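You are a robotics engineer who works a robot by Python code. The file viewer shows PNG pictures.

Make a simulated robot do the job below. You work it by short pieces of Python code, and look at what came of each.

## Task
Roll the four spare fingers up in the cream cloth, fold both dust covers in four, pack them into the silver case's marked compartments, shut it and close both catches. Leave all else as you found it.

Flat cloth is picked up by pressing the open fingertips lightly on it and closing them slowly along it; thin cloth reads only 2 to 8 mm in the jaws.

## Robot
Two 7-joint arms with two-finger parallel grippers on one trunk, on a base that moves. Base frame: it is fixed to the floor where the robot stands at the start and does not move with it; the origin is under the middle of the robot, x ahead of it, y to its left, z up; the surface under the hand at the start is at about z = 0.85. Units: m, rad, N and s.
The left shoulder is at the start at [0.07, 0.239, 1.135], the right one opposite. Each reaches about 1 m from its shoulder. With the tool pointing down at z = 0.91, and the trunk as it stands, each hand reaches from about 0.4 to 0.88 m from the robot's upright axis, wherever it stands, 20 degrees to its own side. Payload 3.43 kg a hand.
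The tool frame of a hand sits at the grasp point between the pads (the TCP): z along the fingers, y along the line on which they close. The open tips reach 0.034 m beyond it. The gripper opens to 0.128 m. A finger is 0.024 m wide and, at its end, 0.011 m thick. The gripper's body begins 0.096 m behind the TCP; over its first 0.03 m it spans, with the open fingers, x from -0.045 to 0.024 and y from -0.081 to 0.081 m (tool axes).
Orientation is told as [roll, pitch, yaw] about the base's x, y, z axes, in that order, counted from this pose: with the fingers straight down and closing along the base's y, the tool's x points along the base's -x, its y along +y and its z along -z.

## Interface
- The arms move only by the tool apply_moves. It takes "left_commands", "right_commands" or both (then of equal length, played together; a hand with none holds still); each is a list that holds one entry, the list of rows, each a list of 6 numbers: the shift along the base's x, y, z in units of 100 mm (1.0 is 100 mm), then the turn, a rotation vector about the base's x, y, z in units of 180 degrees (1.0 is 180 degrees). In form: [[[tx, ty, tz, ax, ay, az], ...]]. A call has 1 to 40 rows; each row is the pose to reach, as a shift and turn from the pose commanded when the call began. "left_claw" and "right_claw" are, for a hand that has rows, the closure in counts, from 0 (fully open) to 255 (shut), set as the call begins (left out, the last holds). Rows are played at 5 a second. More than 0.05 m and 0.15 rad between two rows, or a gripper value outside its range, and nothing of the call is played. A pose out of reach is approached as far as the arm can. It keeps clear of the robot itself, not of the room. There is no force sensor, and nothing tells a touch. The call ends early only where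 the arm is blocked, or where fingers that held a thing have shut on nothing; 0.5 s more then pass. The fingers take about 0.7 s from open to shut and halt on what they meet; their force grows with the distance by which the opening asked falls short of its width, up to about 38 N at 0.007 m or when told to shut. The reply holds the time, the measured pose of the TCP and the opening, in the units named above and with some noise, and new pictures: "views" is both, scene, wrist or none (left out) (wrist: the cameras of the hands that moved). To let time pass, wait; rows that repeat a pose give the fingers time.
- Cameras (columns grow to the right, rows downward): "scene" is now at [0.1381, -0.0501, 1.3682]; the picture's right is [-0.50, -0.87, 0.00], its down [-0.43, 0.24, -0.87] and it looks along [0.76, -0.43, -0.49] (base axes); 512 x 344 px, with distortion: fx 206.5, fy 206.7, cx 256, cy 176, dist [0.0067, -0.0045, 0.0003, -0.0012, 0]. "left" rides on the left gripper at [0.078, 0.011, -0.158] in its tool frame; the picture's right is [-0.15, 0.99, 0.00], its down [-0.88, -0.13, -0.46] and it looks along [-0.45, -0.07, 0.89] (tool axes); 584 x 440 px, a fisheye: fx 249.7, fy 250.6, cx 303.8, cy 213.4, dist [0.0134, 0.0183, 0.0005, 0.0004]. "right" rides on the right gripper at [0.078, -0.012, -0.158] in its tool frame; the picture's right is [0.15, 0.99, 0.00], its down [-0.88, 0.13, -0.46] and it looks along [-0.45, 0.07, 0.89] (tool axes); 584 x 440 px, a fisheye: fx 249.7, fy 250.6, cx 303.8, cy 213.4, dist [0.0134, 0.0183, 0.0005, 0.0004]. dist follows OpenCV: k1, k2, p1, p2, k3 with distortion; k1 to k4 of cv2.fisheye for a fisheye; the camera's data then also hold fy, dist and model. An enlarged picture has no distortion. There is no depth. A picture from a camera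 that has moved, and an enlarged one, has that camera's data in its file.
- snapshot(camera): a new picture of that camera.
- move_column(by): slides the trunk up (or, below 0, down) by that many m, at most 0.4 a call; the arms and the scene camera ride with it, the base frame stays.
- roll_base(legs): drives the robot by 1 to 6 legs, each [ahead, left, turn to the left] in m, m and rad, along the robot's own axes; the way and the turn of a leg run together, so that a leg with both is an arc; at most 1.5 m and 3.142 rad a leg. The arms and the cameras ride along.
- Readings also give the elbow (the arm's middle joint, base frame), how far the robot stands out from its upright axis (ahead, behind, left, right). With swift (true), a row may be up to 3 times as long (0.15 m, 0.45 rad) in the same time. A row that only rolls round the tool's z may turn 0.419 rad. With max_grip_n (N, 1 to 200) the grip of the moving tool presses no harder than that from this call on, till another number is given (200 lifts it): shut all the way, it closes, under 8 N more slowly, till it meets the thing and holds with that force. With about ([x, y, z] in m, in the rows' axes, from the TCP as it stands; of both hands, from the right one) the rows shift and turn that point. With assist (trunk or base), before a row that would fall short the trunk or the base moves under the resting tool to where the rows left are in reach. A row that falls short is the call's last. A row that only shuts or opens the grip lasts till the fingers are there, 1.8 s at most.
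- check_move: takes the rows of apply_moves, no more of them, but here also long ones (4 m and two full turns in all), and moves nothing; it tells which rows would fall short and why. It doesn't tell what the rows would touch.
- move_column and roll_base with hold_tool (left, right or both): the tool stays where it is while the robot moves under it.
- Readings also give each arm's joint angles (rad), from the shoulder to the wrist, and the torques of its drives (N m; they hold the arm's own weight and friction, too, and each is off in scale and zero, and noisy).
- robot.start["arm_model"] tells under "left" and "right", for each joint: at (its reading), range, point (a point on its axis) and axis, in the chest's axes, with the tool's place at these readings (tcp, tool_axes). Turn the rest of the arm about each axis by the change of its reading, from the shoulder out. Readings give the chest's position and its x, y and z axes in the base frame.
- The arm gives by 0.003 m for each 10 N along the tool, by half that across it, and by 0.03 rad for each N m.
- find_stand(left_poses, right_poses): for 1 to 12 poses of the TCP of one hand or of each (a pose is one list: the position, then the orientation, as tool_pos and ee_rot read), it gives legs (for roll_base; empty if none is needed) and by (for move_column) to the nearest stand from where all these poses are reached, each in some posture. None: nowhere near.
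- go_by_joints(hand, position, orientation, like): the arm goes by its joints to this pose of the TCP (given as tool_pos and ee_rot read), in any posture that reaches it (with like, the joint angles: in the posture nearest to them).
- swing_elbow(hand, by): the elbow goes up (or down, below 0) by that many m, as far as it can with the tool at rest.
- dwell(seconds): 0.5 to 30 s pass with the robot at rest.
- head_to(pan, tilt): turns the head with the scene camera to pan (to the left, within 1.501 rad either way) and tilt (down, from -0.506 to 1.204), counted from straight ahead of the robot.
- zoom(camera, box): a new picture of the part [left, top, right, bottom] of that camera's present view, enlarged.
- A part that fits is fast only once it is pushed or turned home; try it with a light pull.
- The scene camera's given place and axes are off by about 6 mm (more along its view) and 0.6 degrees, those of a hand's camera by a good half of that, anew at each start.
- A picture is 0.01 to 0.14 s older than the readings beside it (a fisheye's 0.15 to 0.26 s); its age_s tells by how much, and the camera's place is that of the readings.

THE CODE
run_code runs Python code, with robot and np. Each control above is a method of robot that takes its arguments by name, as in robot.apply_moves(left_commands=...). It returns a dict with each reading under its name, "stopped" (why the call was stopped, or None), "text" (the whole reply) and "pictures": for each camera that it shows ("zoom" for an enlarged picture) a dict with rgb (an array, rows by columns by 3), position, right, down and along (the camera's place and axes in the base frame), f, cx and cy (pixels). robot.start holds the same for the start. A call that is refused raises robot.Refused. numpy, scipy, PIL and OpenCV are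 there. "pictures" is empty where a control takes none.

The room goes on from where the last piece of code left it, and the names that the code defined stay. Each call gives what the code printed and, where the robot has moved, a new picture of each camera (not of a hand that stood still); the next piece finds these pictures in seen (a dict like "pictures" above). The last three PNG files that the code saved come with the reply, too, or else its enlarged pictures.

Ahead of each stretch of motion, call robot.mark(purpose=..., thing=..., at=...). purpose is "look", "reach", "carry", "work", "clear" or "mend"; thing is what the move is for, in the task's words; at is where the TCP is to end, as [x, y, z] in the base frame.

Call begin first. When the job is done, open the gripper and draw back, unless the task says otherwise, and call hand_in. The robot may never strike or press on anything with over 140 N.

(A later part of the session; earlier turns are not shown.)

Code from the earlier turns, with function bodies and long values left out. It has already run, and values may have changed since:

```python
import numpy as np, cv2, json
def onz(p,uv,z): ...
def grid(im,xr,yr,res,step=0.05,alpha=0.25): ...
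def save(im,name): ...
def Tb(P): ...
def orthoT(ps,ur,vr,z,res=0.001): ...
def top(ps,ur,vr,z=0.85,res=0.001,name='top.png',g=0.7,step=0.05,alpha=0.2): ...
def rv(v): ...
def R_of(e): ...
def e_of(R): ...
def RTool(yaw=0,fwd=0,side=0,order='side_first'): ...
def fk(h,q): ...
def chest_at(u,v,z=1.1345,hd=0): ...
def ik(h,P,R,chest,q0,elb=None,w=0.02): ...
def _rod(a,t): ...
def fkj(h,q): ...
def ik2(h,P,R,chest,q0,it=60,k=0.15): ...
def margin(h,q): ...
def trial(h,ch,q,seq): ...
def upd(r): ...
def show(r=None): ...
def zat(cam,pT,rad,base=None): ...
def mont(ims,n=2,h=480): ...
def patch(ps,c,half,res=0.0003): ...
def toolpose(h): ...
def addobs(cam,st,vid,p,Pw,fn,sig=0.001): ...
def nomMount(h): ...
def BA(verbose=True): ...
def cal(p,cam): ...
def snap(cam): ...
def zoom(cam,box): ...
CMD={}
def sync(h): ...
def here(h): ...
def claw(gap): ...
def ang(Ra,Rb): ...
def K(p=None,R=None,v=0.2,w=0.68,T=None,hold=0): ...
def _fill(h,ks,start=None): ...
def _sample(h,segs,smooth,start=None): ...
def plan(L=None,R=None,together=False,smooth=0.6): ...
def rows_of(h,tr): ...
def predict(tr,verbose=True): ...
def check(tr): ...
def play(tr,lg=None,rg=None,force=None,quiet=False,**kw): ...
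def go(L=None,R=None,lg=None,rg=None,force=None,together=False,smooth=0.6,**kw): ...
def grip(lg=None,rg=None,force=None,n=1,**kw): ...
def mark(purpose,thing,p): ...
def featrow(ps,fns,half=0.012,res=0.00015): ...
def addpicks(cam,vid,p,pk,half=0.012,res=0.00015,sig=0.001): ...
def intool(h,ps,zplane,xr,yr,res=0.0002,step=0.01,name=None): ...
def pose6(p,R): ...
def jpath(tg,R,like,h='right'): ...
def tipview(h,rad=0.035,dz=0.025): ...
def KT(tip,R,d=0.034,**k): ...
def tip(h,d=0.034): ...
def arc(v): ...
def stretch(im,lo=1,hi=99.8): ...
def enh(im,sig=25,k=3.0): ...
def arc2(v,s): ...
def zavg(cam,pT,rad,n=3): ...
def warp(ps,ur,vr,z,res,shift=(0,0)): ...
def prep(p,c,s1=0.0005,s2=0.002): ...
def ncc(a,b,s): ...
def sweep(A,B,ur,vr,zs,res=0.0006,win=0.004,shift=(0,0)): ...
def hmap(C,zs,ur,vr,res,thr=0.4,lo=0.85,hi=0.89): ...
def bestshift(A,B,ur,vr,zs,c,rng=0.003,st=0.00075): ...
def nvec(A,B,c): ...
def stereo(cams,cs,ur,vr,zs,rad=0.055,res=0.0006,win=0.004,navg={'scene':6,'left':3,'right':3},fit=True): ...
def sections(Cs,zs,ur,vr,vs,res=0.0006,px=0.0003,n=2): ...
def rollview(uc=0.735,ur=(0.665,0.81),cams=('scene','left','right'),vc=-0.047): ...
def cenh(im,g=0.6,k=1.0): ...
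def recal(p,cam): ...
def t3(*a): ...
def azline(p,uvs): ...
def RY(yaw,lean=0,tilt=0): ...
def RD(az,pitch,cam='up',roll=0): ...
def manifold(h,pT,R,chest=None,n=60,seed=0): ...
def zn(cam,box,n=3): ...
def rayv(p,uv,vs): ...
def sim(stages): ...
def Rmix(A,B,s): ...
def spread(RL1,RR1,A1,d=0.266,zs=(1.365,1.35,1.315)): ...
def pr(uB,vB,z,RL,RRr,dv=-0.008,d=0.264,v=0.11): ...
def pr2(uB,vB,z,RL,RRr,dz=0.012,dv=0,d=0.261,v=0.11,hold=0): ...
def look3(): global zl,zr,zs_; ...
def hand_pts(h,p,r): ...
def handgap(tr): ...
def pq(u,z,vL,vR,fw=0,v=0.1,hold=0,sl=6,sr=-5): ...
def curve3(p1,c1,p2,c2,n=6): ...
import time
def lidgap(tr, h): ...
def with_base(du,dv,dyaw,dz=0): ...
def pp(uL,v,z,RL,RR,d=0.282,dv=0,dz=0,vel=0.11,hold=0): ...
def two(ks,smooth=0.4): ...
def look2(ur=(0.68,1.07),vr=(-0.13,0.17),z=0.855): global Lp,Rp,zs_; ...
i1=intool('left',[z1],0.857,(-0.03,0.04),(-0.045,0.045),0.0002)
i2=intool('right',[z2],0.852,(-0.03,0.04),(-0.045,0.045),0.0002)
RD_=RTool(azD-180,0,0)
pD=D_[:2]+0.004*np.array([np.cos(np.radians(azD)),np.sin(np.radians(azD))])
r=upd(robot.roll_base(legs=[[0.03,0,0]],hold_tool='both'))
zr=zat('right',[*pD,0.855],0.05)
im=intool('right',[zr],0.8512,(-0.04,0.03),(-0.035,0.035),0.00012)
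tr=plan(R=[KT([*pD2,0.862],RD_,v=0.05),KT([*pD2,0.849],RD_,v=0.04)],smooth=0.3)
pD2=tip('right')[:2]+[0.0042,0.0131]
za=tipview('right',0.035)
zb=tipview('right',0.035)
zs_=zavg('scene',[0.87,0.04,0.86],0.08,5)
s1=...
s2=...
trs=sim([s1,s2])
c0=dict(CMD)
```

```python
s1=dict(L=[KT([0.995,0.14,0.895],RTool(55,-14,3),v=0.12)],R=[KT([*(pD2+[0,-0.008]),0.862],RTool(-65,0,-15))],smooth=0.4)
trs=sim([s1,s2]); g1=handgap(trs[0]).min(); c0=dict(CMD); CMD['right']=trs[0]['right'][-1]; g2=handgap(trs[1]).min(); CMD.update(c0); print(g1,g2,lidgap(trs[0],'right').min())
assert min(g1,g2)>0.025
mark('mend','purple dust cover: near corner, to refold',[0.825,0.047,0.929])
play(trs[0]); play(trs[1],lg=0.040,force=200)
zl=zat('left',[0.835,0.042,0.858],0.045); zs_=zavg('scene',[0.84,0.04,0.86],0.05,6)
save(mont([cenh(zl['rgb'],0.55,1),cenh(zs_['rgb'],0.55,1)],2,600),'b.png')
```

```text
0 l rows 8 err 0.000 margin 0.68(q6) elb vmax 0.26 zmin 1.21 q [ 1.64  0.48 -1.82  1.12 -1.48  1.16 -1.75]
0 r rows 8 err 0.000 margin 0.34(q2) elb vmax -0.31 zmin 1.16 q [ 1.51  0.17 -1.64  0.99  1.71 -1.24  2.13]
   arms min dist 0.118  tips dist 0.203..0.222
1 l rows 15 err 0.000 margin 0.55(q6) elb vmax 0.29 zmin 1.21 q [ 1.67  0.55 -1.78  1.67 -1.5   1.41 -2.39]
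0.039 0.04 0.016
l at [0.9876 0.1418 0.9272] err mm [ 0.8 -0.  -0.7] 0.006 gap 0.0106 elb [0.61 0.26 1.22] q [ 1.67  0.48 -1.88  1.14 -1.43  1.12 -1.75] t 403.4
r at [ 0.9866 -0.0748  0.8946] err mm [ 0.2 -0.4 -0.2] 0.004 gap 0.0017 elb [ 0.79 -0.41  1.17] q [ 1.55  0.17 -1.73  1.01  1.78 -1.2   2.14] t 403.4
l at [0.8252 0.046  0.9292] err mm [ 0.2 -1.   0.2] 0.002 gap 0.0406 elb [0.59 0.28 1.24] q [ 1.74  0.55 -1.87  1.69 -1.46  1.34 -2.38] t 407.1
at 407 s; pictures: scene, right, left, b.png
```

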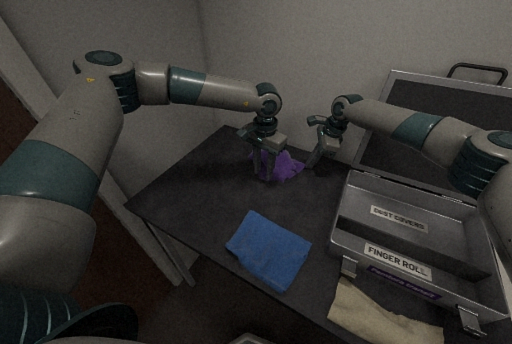

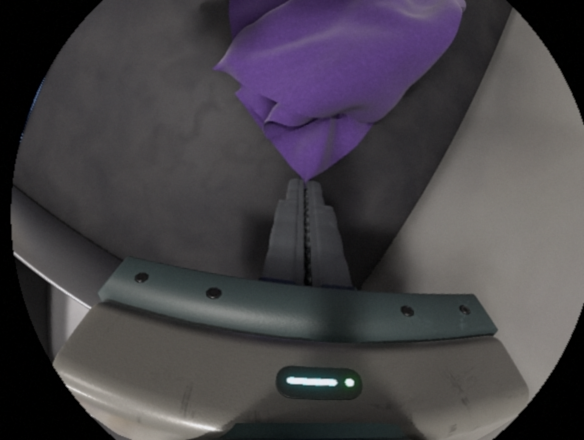

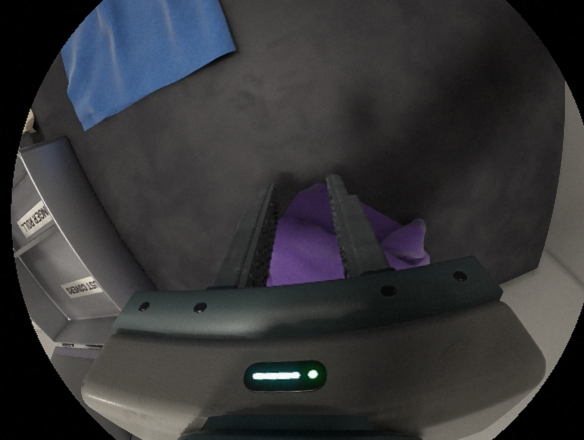

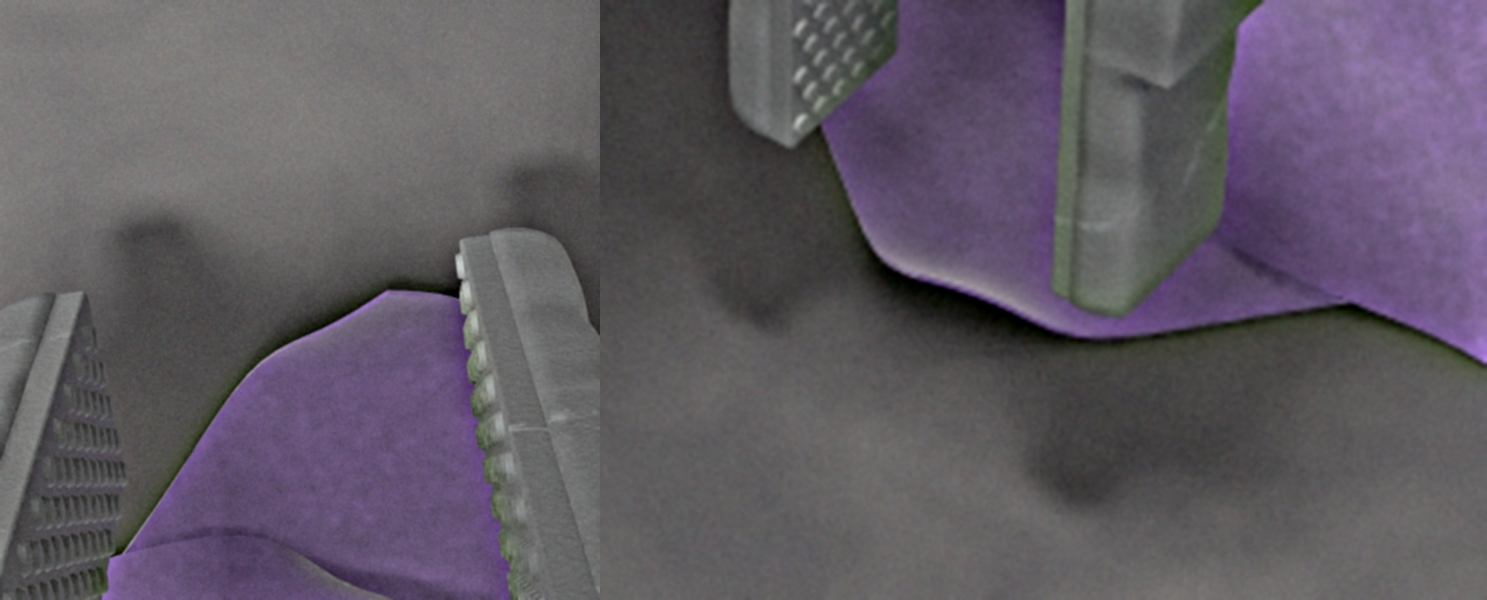

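```python
a=584/600; b=346/600
X,e=t3((zl,(388*a,290*a)),(zs_,(313*b,275*b))); print('tip',X,e)
print(curve3(zl,np.array([(388,290),(325,328),(275,350),(240,385),(190,460),(125,550)])*a,zs_,np.array([(313,275),(380,298),(450,332),(500,340),(620,322),(750,302)])*b,7))
print(curve3(zl,np.array([(388,290),(430,292),(458,297)])*a,zs_,np.array([(313,275),(285,262),(262,228),(222,130)])*b,3))
for p in((275,255),(250,200),(222,130)): print(Tb(onz(zs_,np.array(p)*b,0.852)))
```

```text
tip [0.8327 0.056  0.8635] [0.0005 0.0005]
[[0.8327 0.056  0.8635 0.0005]
 [0.8355 0.048  0.8614 0.    ]
 [0.8387 0.0391 0.8569 0.    ]
 [0.8451 0.0307 0.8532 0.    ]
 [0.8515 0.0235 0.8532 0.0001]
 [0.8577 0.0159 0.8536 0.0001]
 [0.864  0.0081 0.8541 0.    ]]
[[0.8317 0.0564 0.8652 0.    ]
 [0.8341 0.0607 0.8626 0.    ]
 [0.8242 0.0653 0.894  0.0001]]
[0.8438 0.0674 0.852 ]
[0.8515 0.0757 0.852 ]
[0.8618 0.0861 0.852 ]
at 407 s; pictures: none, as the robot has not moved
```

```python
for p in((130,552),(240,532),(330,565),(400,598)): print(Tb(onz(zl,np.array(p)*a,0.857)))
RCp=RTool(92,0,0); pC=np.array([0.841,0.053])
trs=sim([dict(L=[KT([*pC,0.885],RCp,v=0.1),KT([*pC,0.8545],RCp,v=0.05)],smooth=0.4)]); g=handgap(trs[0]); print(g)
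```

```text
[0.8631 0.0094 0.857 ]
[0.8645 0.0258 0.857 ]
[0.8734 0.0368 0.857 ]
[0.8816 0.0452 0.857 ]
0 l rows 18 err 0.000 margin 0.63(q7) elb vmax 0.28 zmin 1.21 q [ 1.64  0.53 -1.86  1.6  -1.52  1.32 -0.69]
[0.054 0.045 0.037 0.032 0.031 0.034 0.039 0.04  0.037 0.035 0.037 0.042 0.05  0.054 0.052 0.052 0.053 0.053]
at 407 s; pictures: none, as the robot has not moved
```

```python
play(trs[0],lg=0.026)
za=tipview('left',0.03)
grip(lg=0,force=25)
zb=tipview('left',0.03)
save(mont([cenh(za['rgb'],0.55,1),cenh(zb['rgb'],0.55,1)],3,450),'b.png')
```

```text
l at [0.8417 0.0525 0.8886] err mm [ 0.7 -0.5  0.1] 0.004 gap 0.0264 elb [0.6  0.27 1.24] q [ 1.72  0.51 -1.98  1.61 -1.44  1.23 -0.69] t 411.0
l at [0.8417 0.0523 0.889 ] err mm [ 0.7 -0.7  0.5] 0.005 gap 0.0017 elb [0.6  0.27 1.24] q [ 1.72  0.51 -1.98  1.61 -1.44  1.23 -0.69] t 412.7
at 413 s; pictures: scene, left, b.png
```

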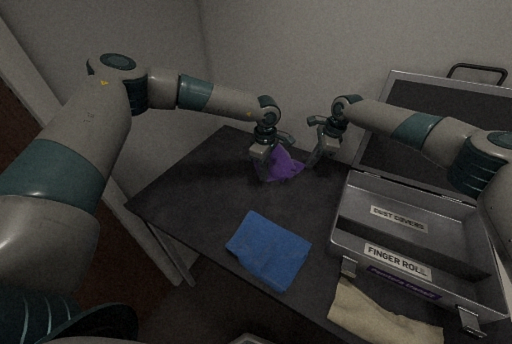

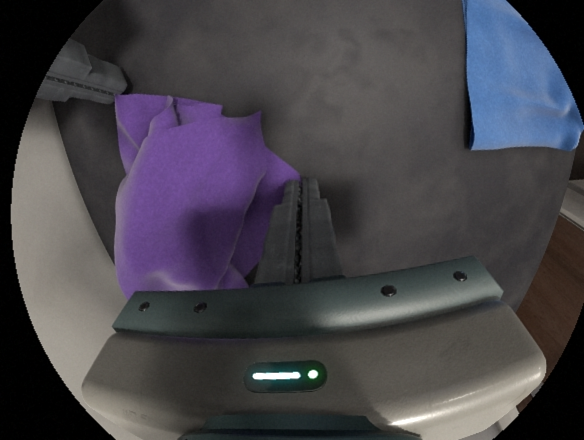

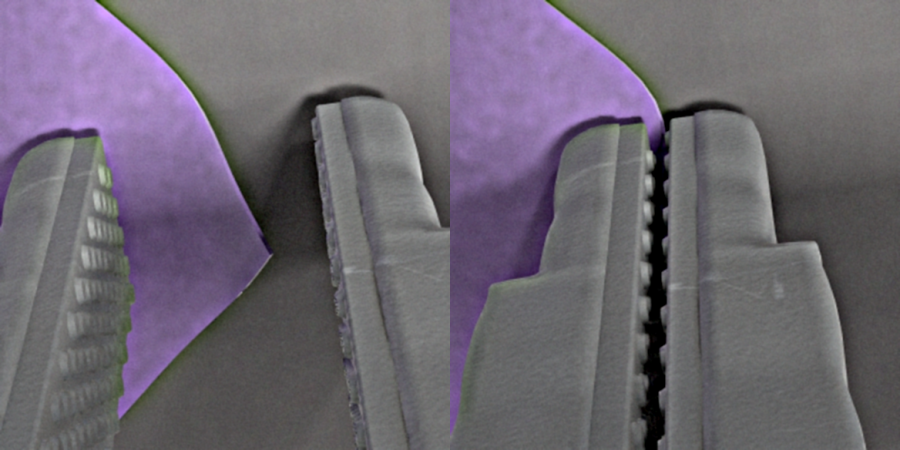

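```python
uN=0.733
ks=[(KT([0.825,0.03,0.93],RTool(100,0,0),v=0.12),KT([0.99,-0.07,0.93],RTool(-55,-8,-15))),
    (KT([0.77,-0.03,1.10],RTool(118,0,10),v=0.16),KT([1.0,-0.07,1.10],RTool(-35,-28,-25),v=0.16)),
    (KT([uN,-0.12,1.29],RD(-60,62),v=0.14),KT([uN+0.28,-0.12,1.29],RTool(-23,-38,-33),v=0.14))]
trs=sim([two(ks,0.6)]); print(handgap(trs[0]).min(),lidgap(trs[0],'right').min()); print(check(trs[0]))
```

```text
0 l rows 20 err 0.000 margin 0.57(q6) elb vmax 0.28 zmin 1.23 q [ 2.22  0.56 -1.49  1.8  -0.96  1.35  0.1 ]
0 r rows 20 err 0.000 margin 0.57(q2) elb vmax -0.41 zmin 1.17 q [ 1.97  0.51 -1.44  1.48  1.54 -1.14  1.48]
   arms min dist 0.067  tips dist 0.188..0.280
0.009 0.017
every row is in reach
at 413 s; pictures: scene
```

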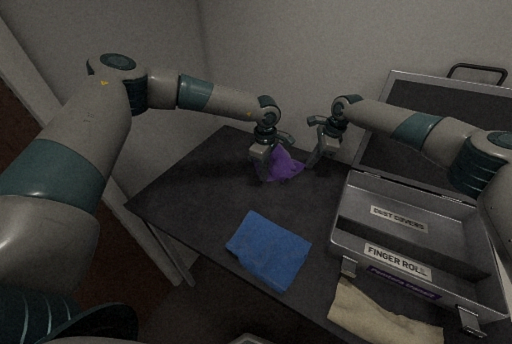

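```python
ks=[(KT([0.785,0.04,0.93],RTool(92,0,3),v=0.12),KT([0.995,-0.065,0.93],RTool(-58,-4,-13))),
    (KT([0.745,-0.01,1.10],RTool(108,-3,14),v=0.16),KT([1.008,-0.07,1.10],RTool(-35,-22,-25),v=0.16)),
    (KT([uN,-0.12,1.29],RD(-62,60),v=0.14),KT([uN+0.28,-0.12,1.29],RTool(-23,-36,-33),v=0.14))]
trs=sim([two(ks,0.6)]); g=handgap(trs[0]).min(); l=lidgap(trs[0],'right').min(); print(g,l)
assert g>0.025 and l>0.012
mark('work','purple dust cover: spread it by two corners',[uN-0.008,-0.105,1.32])
play(trs[0])
time.sleep(1.0)
z1=zavg('scene',[0.87,-0.12,1.07],0.24,1); z2=zn('left',[60,60,420,330],1); z3=zn('right',[120,0,450,260],1)
save(mont([cenh(z1['rgb'],0.5),cenh(z2['rgb'],0.6),cenh(z3['rgb'],0.6)],3,500),'a.png')
```

```text
0 l rows 21 err 0.000 margin 0.59(q3) elb vmax 0.32 zmin 1.23 q [ 2.21  0.58 -1.49  1.81 -0.95  1.32  0.06]
0 r rows 21 err 0.000 margin 0.57(q2) elb vmax -0.40 zmin 1.17 q [ 1.96  0.49 -1.41  1.44  1.56 -1.18  1.46]
   arms min dist 0.114  tips dist 0.189..0.280
0.054 0.016
l at [ 0.726  -0.106   1.3192] err mm [ 1.  -1.  -0.2] 0.006 gap 0.0017 elb [0.49 0.28 1.44] q [ 2.29  0.59 -1.59  1.82 -0.89  1.25  0.01] t 417.4
r at [ 0.997  -0.1405  1.3132] err mm [ 0.8 -1.9  0.1] 0.007 gap 0.0013 elb [ 0.74 -0.56  1.36] q [ 2.02  0.5  -1.51  1.45  1.62 -1.12  1.46] t 417.4
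at 421 s; pictures: scene, right, left, a.png
```

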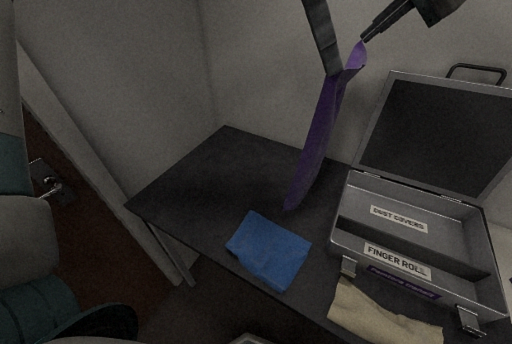

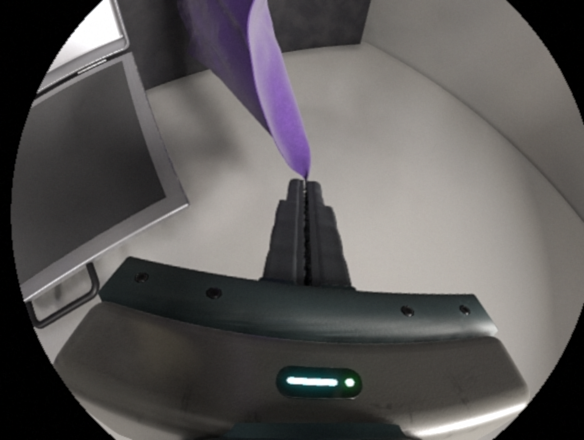

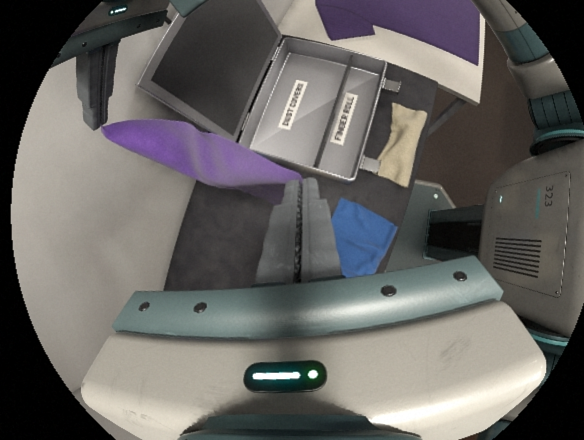

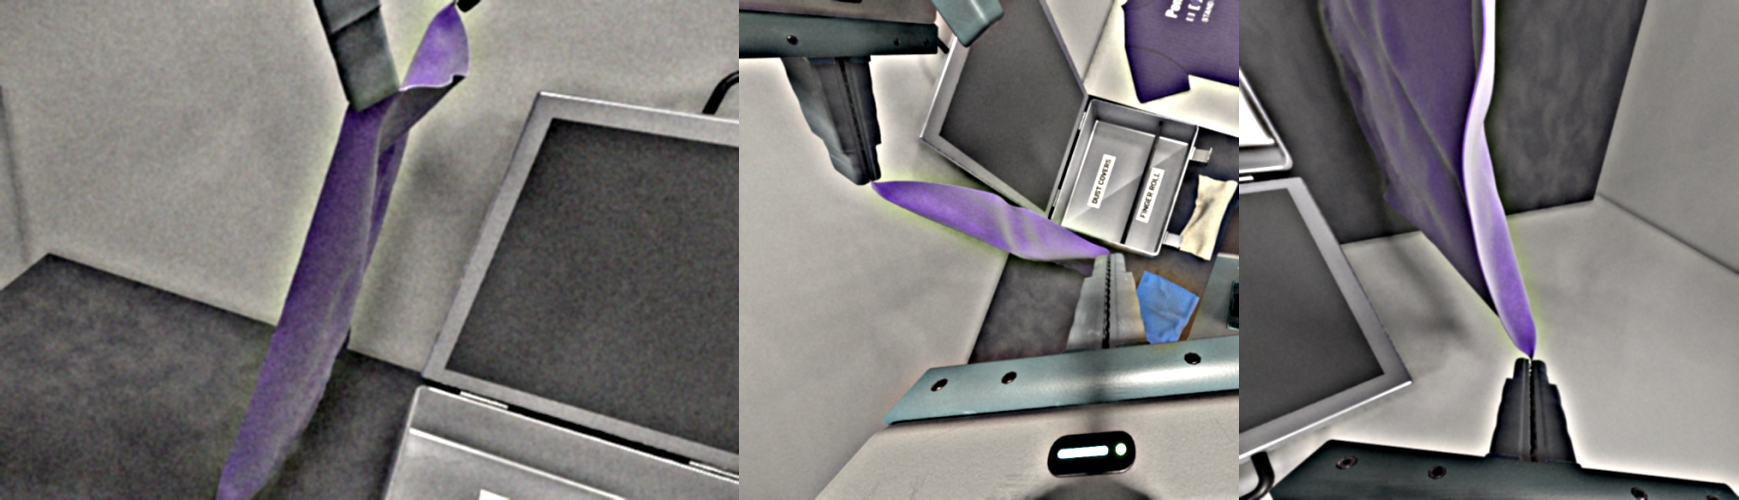

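```python
uN=0.729
ks=[pp(uN,-0.155,1.258,RD(-60,62),RTool(-23,-36,-33),d=0.287,vel=0.06,hold=0.5),
    pp(uN,-0.088,1.228,RD(-52,68),RTool(-20,-33,-34),d=0.288,vel=0.09),
    pp(uN,0.022,1.175,RTool(145,3,8),RTool(-12,-28,-35),d=0.289)]
trs=sim([two(ks)]); g=handgap(trs[0]).min(); l=lidgap(trs[0],'right').min(); print(g,l); assert g>0.025 and l>0.012
mark('work','purple dust cover: first fold',[0.731,0.027,1.209])
play(trs[0])
zs_=zavg('scene',[0.87,-0.06,0.90],0.19,4)
im1=top([zs_],(0.66,1.09),(-0.24,0.14),0.853,0.0007,None,g=0.55)
save(mont([im1,cenh(zs_['rgb'],0.5,1.5)],3,560),'a.png')
```

```text
0 l rows 19 err 0.000 margin 0.42(q6) elb vmax 0.30 zmin 1.40 q [ 2.19  0.63 -1.77  1.75 -0.93  1.59  0.28]
0 r rows 19 err 0.000 margin 0.62(q2) elb vmax -0.43 zmin 1.29 q [ 1.81  0.22 -1.47  1.22  1.53 -1.05  1.32]
   arms min dist 0.133  tips dist 0.280..0.289
0.085 0.053
l at [0.7314 0.0255 1.2093] err mm [ 0.6 -1.2  0.7] 0.003 gap 0.0017 elb [0.49 0.29 1.42] q [ 2.27  0.62 -1.88  1.75 -0.87  1.53  0.24] t 426.0
r at [1.005  0.0012 1.1993] err mm [ 0.1 -1.3 -0.3] 0.003 gap 0.0013 elb [ 0.77 -0.44  1.31] q [ 1.85  0.23 -1.54  1.24  1.58 -1.01  1.34] t 426.0
at 426 s; pictures: scene, right, left, a.png
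```

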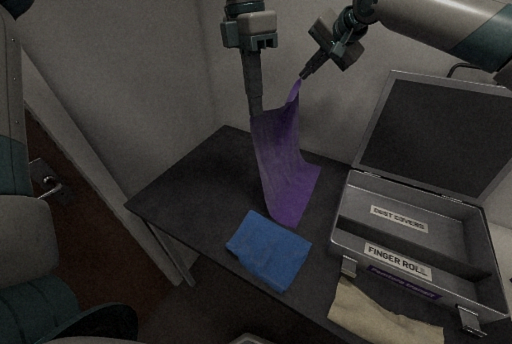

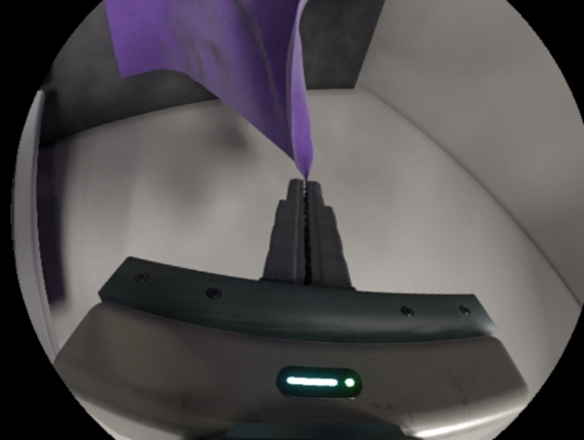

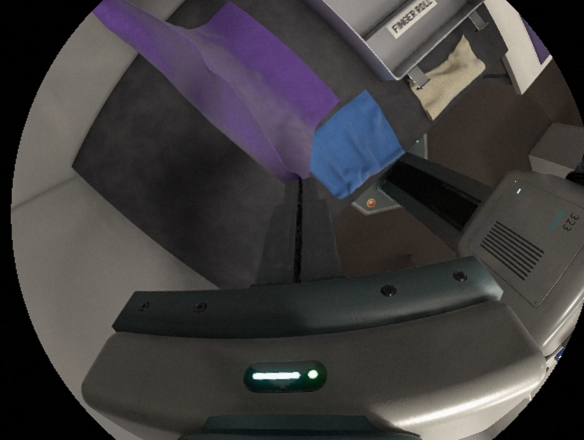

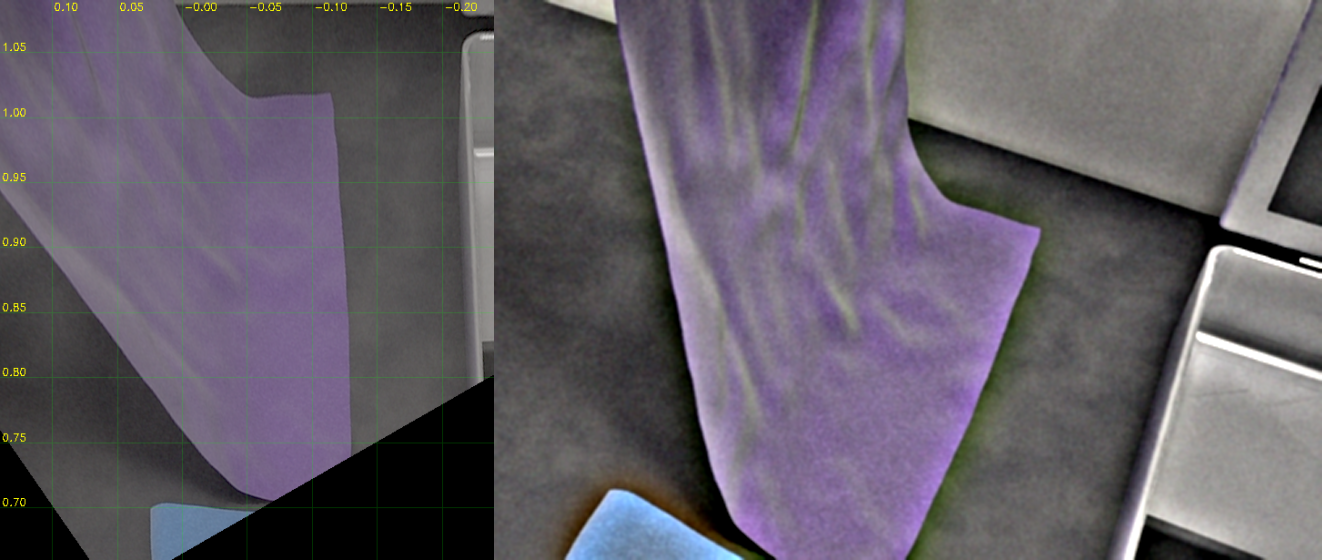

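```python
z1=zavg('scene',[0.72,-0.115,0.856],0.05,6); z2=zavg('right',[1.0,-0.10,0.856],0.05,2); z3=zavg('left',[0.72,-0.115,0.856],0.05,2)
save(mont([cenh(z['rgb'],0.5,1.5) for z in(z1,z2,z3)],3,420),'b.png')
```

```text
at 426 s; pictures: b.png
```

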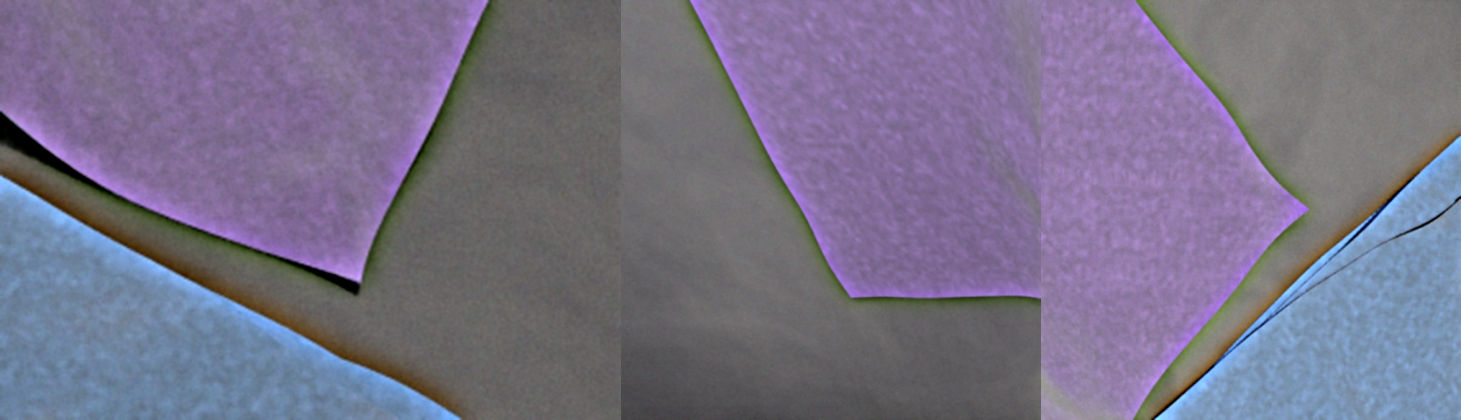

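```python
ks=[pp(0.736,0.075,1.07,RTool(165,3,0),RTool(-12,-24,-38),d=0.290,dv=0.012),
    pp(0.736,0.100,1.008,RTool(170,0,-5),RTool(-14,-20,-38),d=0.291,dv=0.014,vel=0.1)]
trs=sim([two(ks)]); g=handgap(trs[0]).min(); print(g); assert g>0.02
mark('work','purple dust cover: first fold',[0.736,0.097,1.042])
play(trs[0])
zs_=zavg('scene',[0.87,0.0,0.90],0.22,4); Rp=snap('right')
im1=top([zs_],(0.66,1.09),(-0.18,0.2),0.853,0.0007,None,g=0.55); im2=top([Rp],(0.66,1.09),(-0.18,0.2),0.853,0.0007,None,g=0.55)
save(mont([im1,im2,cenh(zs_['rgb'],0.5,1.5)],3,560),'a.png')
```

```text
0 l rows 11 err 0.000 margin 0.48(q6) elb vmax 0.32 zmin 1.35 q [ 2.09  0.69 -2.04  1.96 -1.29  1.39  0.76]
0 r rows 11 err 0.000 margin 0.41(q2) elb vmax -0.34 zmin 1.19 q [ 1.57  0.01 -1.49  0.9   1.56 -0.9   1.21]
   arms min dist 0.123  tips dist 0.289..0.291
0.067
l at [0.7365 0.0964 1.0422] err mm [ 0.5 -0.6  0.3] 0.004 gap 0.0017 elb [0.51 0.31 1.38] q [ 2.19  0.65 -2.17  1.97 -1.23  1.3   0.73] t 429.1
r at [1.0185 0.0925 1.0329] err mm [ 0.7 -0.6 -0.3] 0.010 gap 0.0013 elb [ 0.77 -0.34  1.2 ] q [ 1.6   0.01 -1.55  0.92  1.62 -0.87  1.21] t 429.1
at 429 s; pictures: scene, right, left, a.png
```

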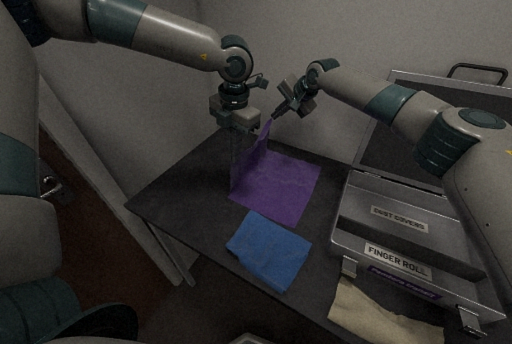

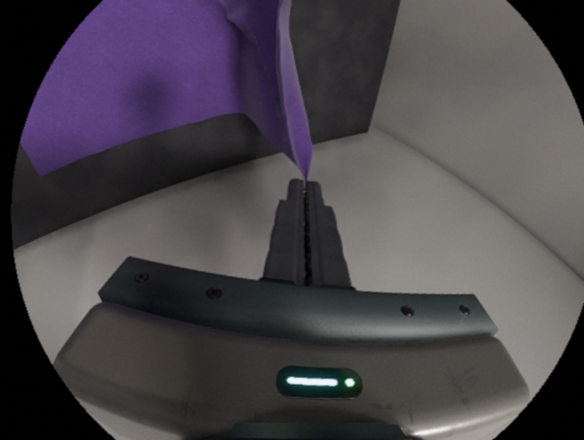

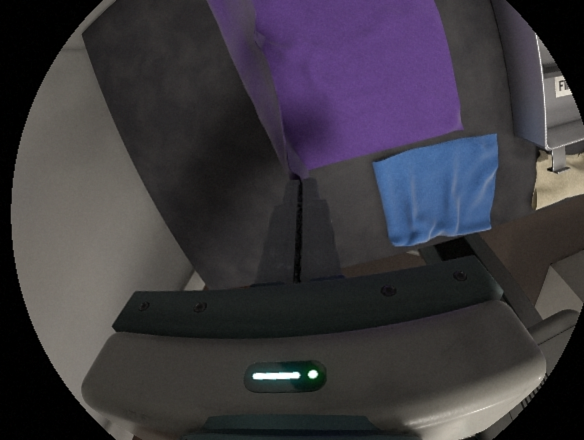

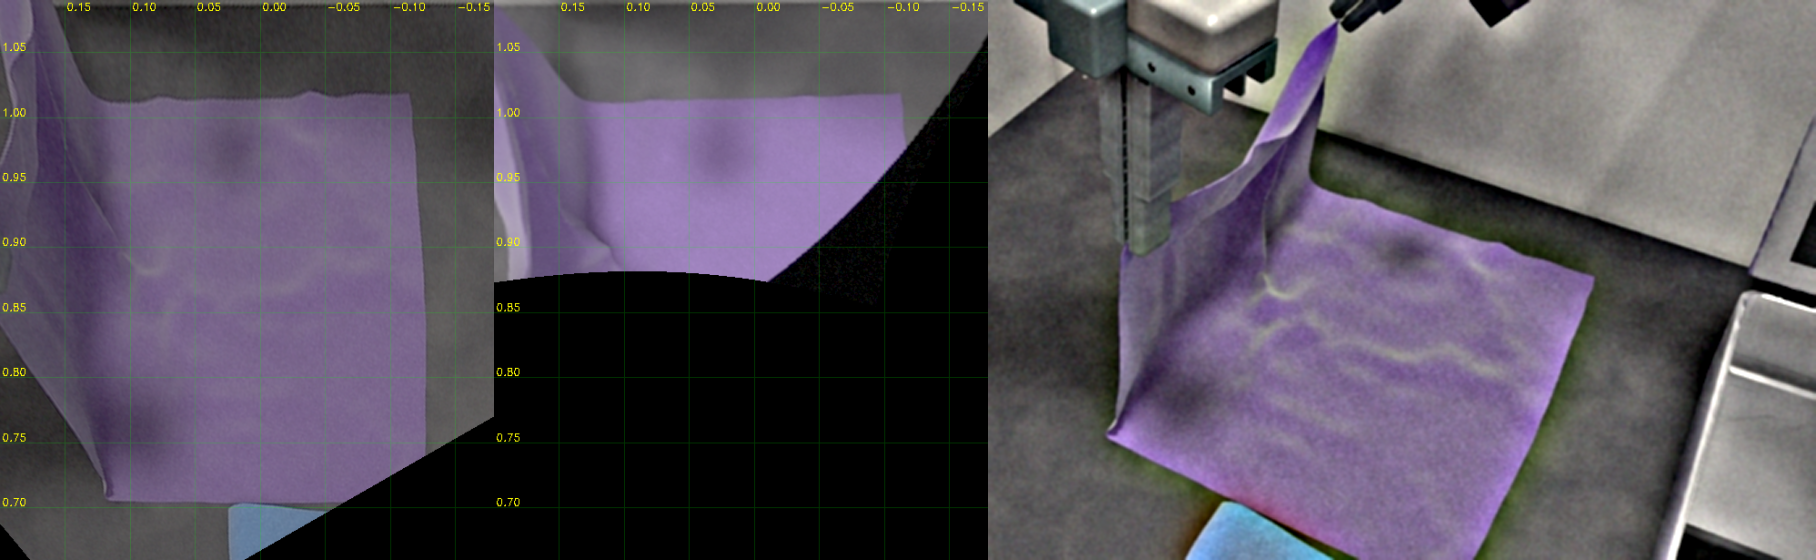

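```python
ks=[pp(0.722,0.035,0.990,RTool(176,0,-8),RTool(-16,-19,-28),d=0.292,dv=0.014,dz=-0.002,vel=0.1),
    pp(0.714,-0.065,0.895,RTool(180,0,-12),RTool(-20,-19,-12),d=0.293,dv=0.014,dz=0.0),
    pp(0.712,-0.107,0.865,RTool(181,0,-14),RTool(-22,-20,-3),d=0.294,dv=0.013,dz=0.0,vel=0.08)]
trs=sim([two(ks)]); g=handgap(trs[0]).min(); l=lidgap(trs[0],'right').min(); print(g,l)
```

```text
0 l rows 16 err 0.000 margin 0.41(q3) elb vmax 0.31 zmin 1.28 q [ 1.83  0.13 -2.04  1.94 -1.49  1.33  1.55]
0 r rows 16 err 0.000 margin 0.41(q2) elb vmax -0.34 zmin 1.18 q [ 1.57  0.19 -1.78  1.27  1.3  -1.23  1.75]
   arms min dist 0.091  tips dist 0.291..0.294
0.023 0.029
at 429 s; pictures: none, as the robot has not moved
```

```python
ks[1]=pp(0.714,-0.065,0.895,RTool(178,-2,-13),RTool(-25,-17,-12),d=0.293,dv=0.014,dz=0.0)
ks[2]=pp(0.712,-0.107,0.865,RTool(178,-2,-16),RTool(-28,-18,-3),d=0.294,dv=0.013,dz=0.0,vel=0.08)
trs=sim([two(ks)]); g=handgap(trs[0]).min(); l=lidgap(trs[0],'right').min(); print(g,l); assert g>0.02 and l>0.012
mark('work','purple dust cover: first fold',[0.711,-0.116,0.898])
play(trs[0])
look2((0.67,1.06),(-0.17,0.13))
```

```text
0 l rows 16 err 0.000 margin 0.41(q3) elb vmax 0.31 zmin 1.28 q [ 1.83  0.1  -2.05  1.96 -1.52  1.35  1.54]
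0 r rows 16 err 0.000 margin 0.42(q2) elb vmax -0.34 zmin 1.18 q [ 1.57  0.18 -1.76  1.23  1.34 -1.25  1.81]
   arms min dist 0.095  tips dist 0.291..0.294
0.029 0.032
l at [ 0.7118 -0.1181  0.8981] err mm [ 1.  -1.7  0.4] 0.005 gap 0.0017 elb [0.66 0.08 1.34] q [ 1.97  0.02 -2.2   1.97 -1.42  1.15  1.53] t 433.7
r at [ 0.9961 -0.0975  0.8973] err mm [ 0.6 -1.7  0. ] 0.007 gap 0.0013 elb [ 0.79 -0.41  1.21] q [ 1.64  0.17 -1.88  1.25  1.42 -1.18  1.83] t 433.7
at 434 s; pictures: scene, right, left, b.png
```

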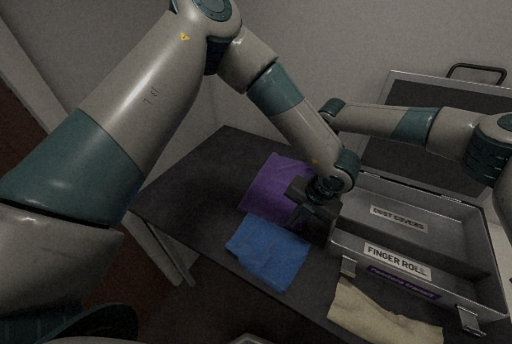

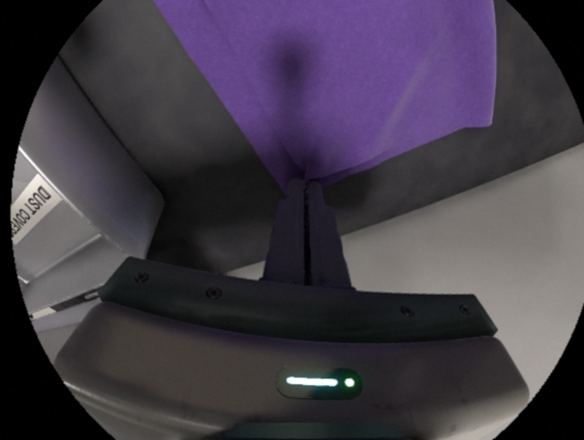

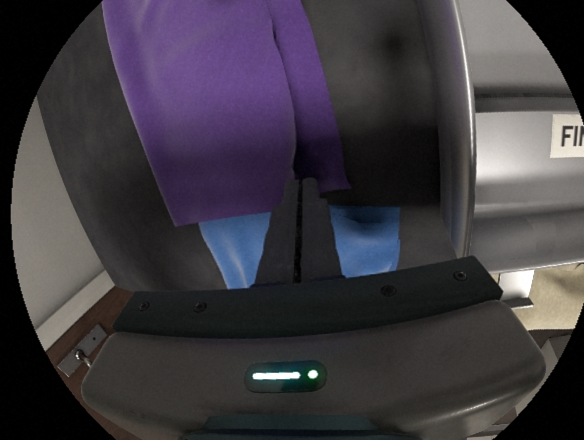

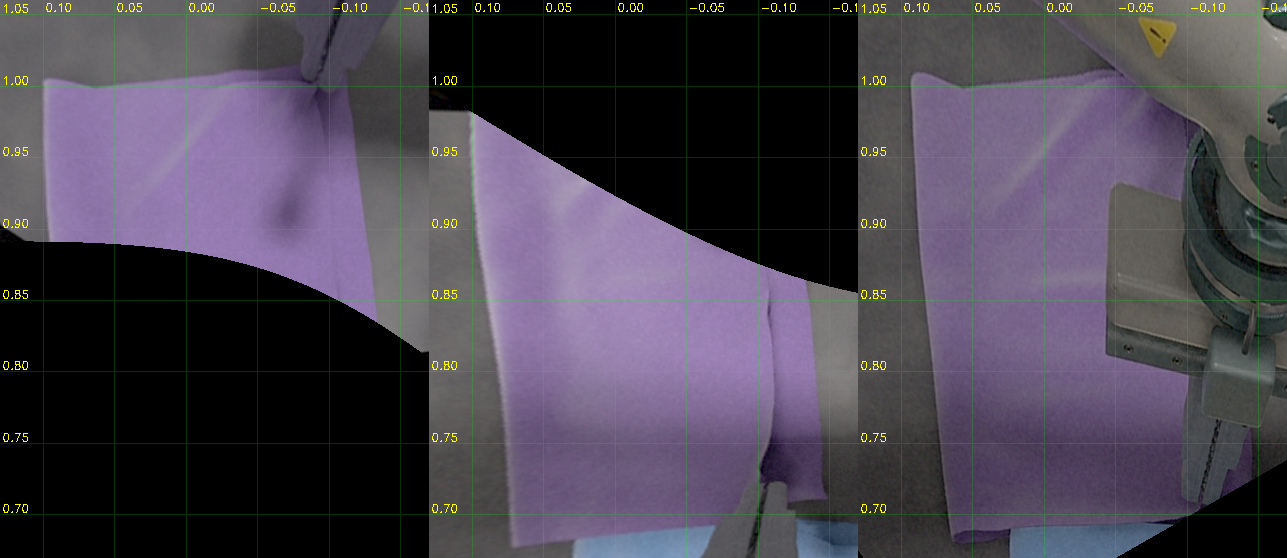

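```python
tl,tr_=tip('left'),tip('right'); Rl,Rr=RTool(178,-2,-11),CMD['right'][1]
st=dict(L=[KT(tl+[0.006,-0.022,0.003],Rl,v=0.05)],R=[KT(tr_+[0.005,-0.003,0.0],Rr,v=0.05)],smooth=0.2)
trs=sim([st]); print(handgap(trs[0]).min(),lidgap(trs[0],'right').min(),lidgap(trs[0],'left').min())
play(trs[0]); look2((0.67,1.06),(-0.18,0.12))
```

```text
0 l rows 4 err 0.000 margin 0.38(q3) elb vmax 0.10 zmin 1.32 q [ 1.91  0.07 -2.12  1.95 -1.45  1.17  1.51]
0 r rows 4 err 0.000 margin 0.57(q2) elb vmax -0.41 zmin 1.20 q [ 1.6   0.17 -1.84  1.22  1.4  -1.19  1.8 ]
   arms min dist 0.135  tips dist 0.294..0.295
0.073 0.026 0.047
l at [ 0.7179 -0.1361  0.9012] err mm [ 1.1 -0.7 -0.2] 0.003 gap 0.0017 elb [0.66 0.09 1.34] q [ 1.96  0.05 -2.16  1.96 -1.42  1.11  1.51] t 435.2
r at [ 1.001  -0.0996  0.8968] err mm [ 0.5 -0.9 -0.5] 0.007 gap 0.0013 elb [ 0.79 -0.41  1.21] q [ 1.63  0.17 -1.88  1.23  1.43 -1.17  1.81] t 435.2
at 435 s; pictures: scene, right, left, b.png
```

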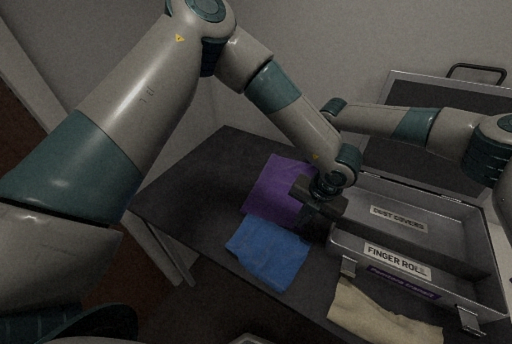

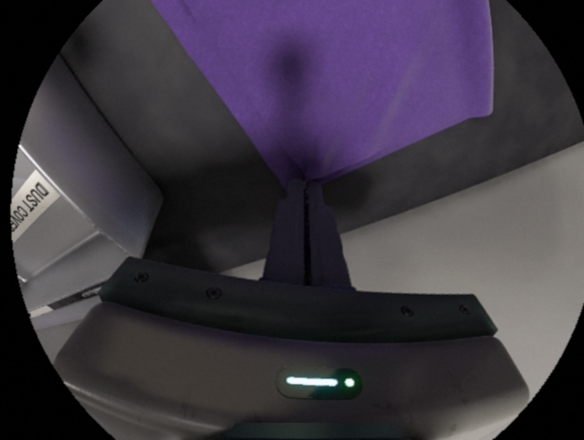

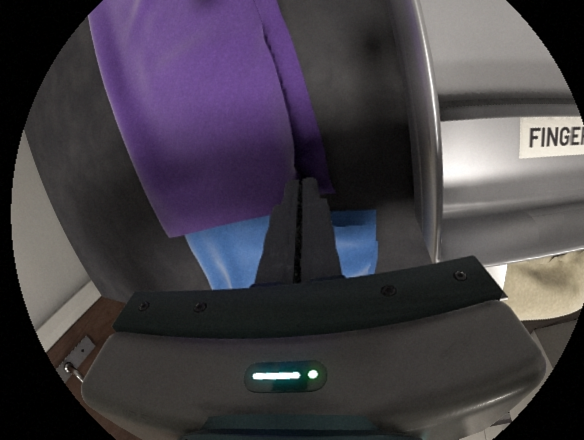

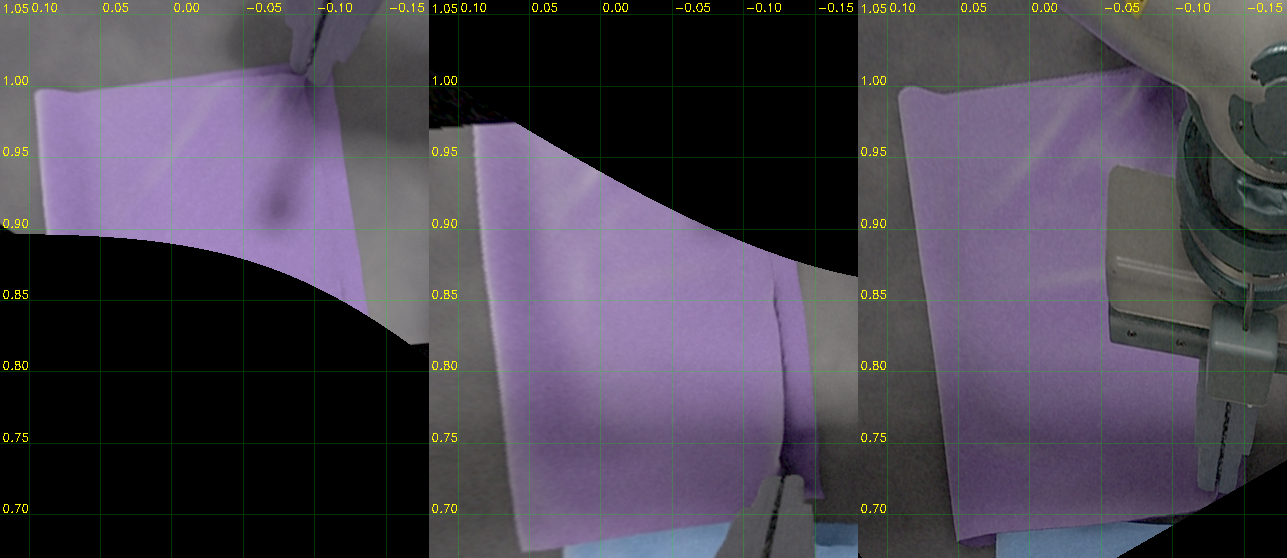

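```python
tl,tr_=tip('left'),tip('right'); Rl,Rr=CMD['left'][1],CMD['right'][1]
st=dict(L=[KT(tl+[0,0,0.001],Rl,T=0.5),KT(tl+[-0.001,-0.010,0.010],Rl,v=0.06),KT(tl+[0.005,0.0,0.065],RTool(170,-2,-6),v=0.12)],
   R=[KT(tr_+[0,0,0.001],Rr,T=0.5),KT(tr_+[0.002,-0.006,0.010],Rr,v=0.06),KT(tr_+[-0.008,0.002,0.065],RTool(-20,-17,-3),v=0.12)],smooth=0.4)
trs=sim([st]); g=handgap(trs[0]).min(); l=lidgap(trs[0],'right').min(); print(g,l); assert g>0.02 and l>0.012
mark('clear','purple dust cover: held corners',[0.722,-0.133,0.967])
play(trs[0],lg=0.022,rg=0.022,force=200)
look2((0.66,1.05),(-0.18,0.12))
zz=zavg('right',[0.87,-0.125,0.856],0.07,2); zz2=zavg('scene',[0.86,-0.125,0.856],0.07,8)
ims=[grid(cenh(orthoT([z],(0.80,0.93),(-0.17,-0.09),0.8535,0.0002),0.5,3),(0.80,0.93),(-0.17,-0.09),0.0002,0.01,0.15) for z in(zz,zz2)]; save(mont(ims,2,650),'a.png')
```

```text
0 l rows 9 err 0.000 margin 0.41(q3) elb vmax 0.15 zmin 1.32 q [ 1.95  0.19 -1.97  1.97 -1.38  1.24  1.29]
0 r rows 9 err 0.000 margin 0.57(q2) elb vmax -0.41 zmin 1.20 q [ 1.67  0.19 -1.76  1.24  1.45 -1.3   1.64]
   arms min dist 0.123  tips dist 0.282..0.297
0.058 0.026
l at [ 0.7226 -0.1332  0.9667] err mm [ 0.7 -0.6 -0.1] 0.003 gap 0.0224 elb [0.63 0.13 1.37] q [ 2.04  0.15 -2.07  1.99 -1.32  1.13  1.28] t 437.9
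r at [ 0.9939 -0.098   0.9628] err mm [ 0.8 -1.2  0.3] 0.007 gap 0.0224 elb [ 0.78 -0.42  1.25] q [ 1.72  0.18 -1.84  1.26  1.52 -1.25  1.65] t 437.9
at 438 s; pictures: scene, right, left, b.png, a.png
```

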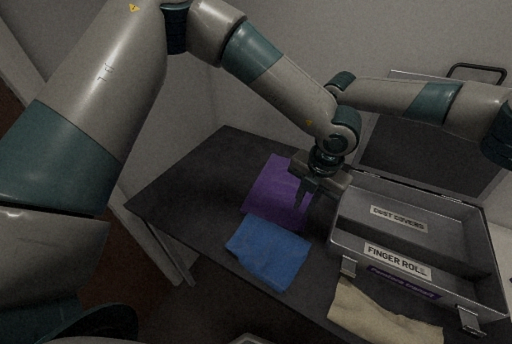

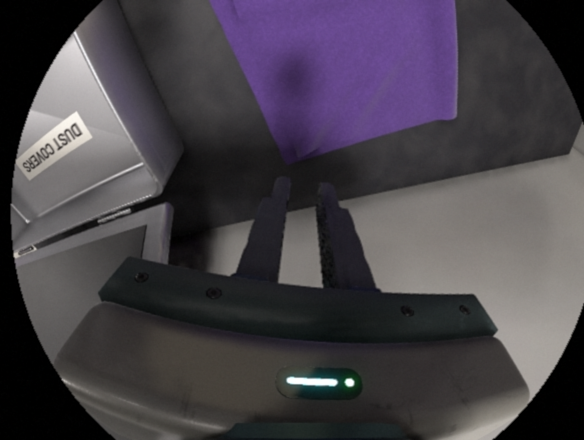

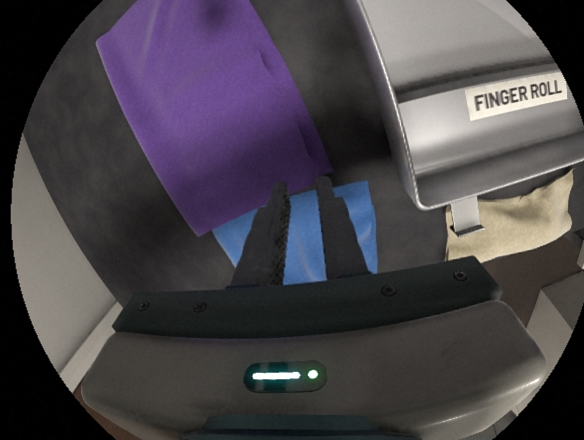

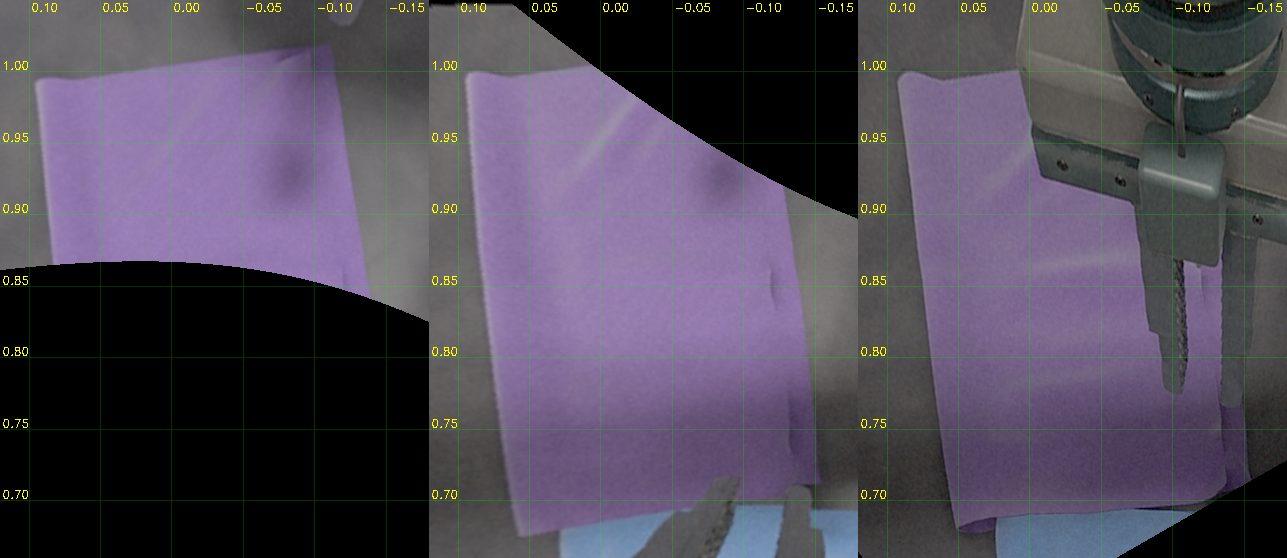

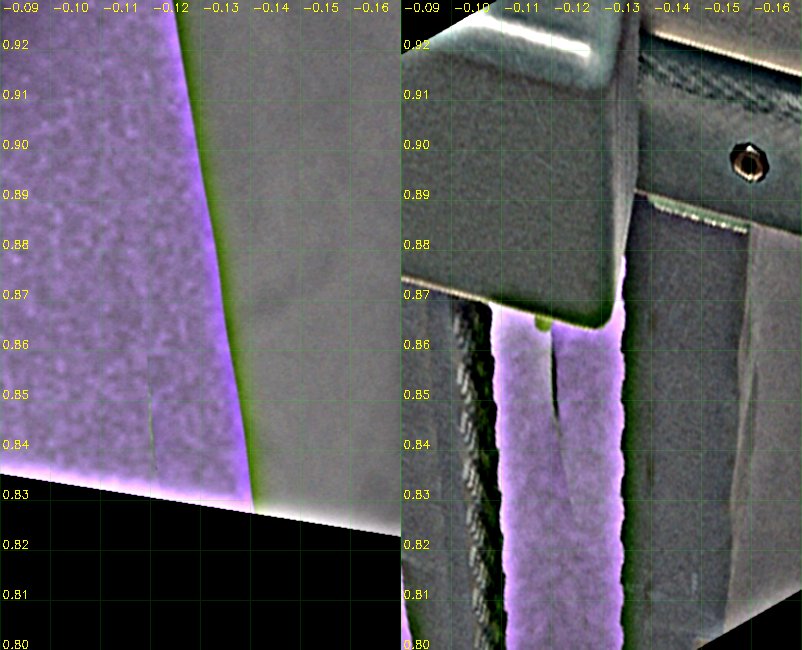

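```python
RLp=RY(98,0,-4); RRp=RY(98,0,4)
pL=np.array([0.838,0.060]); pR=np.array([0.8635,-0.1245])
st0=dict(L=[KT([0.74,0.0,0.94],RTool(135,0,3),v=0.15),KT([*pL,0.885],RLp,v=0.15)],R=[KT([0.97,-0.105,0.94],RTool(10,-12,-3),T=1.0),KT([0.89,-0.12,0.92],RTool(70,-4,-3)),KT([*pR,0.875],RRp,v=0.1)],together=False)
trs=sim([st0]); g=handgap(trs[0]).min(); l=lidgap(trs[0],'right').min(); print(g,l); assert g>0.02 and l>0.012
mark('reach','purple dust cover: centre line',[0.851,-0.032,0.885])
play(trs[0],lg=0.05,rg=0.05)
z1=zat('left',[*pL,0.86],0.05); z2=zat('right',[*pR,0.855],0.05)
i1=intool('left',[z1],0.857,(-0.03,0.04),(-0.045,0.045),0.0002); i2=intool('right',[z2],0.852,(-0.03,0.04),(-0.045,0.045),0.0002)
save(mont([cenh(i1,0.8,2),cenh(i2,0.8,2)],3,450),'a.png')
```

```text
0 l rows 20 err 0.000 margin 0.50(q4) elb vmax 0.29 zmin 1.22 q [ 1.69  0.58 -1.85  1.62 -1.44  1.3  -0.63]
0 r rows 20 err 0.000 margin 0.58(q2) elb vmax -0.41 zmin 1.19 q [ 1.58  0.31 -1.71  1.55  1.61 -1.37 -0.27]
   arms min dist 0.074  tips dist 0.186..0.281
0.012 0.028
Traceback (most recent call last):
  File "code194", line 4, in <module>
    trs=sim([st0]); g=handgap(trs[0]).min(); l=lidgap(trs[0],'right').min(); print(g,l); assert g>0.02 and l>0.012
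                                                                                                ^^^^^^^^^^^^^^^^^^
AssertionError
at 438 s; pictures: none, as the robot has not moved
```

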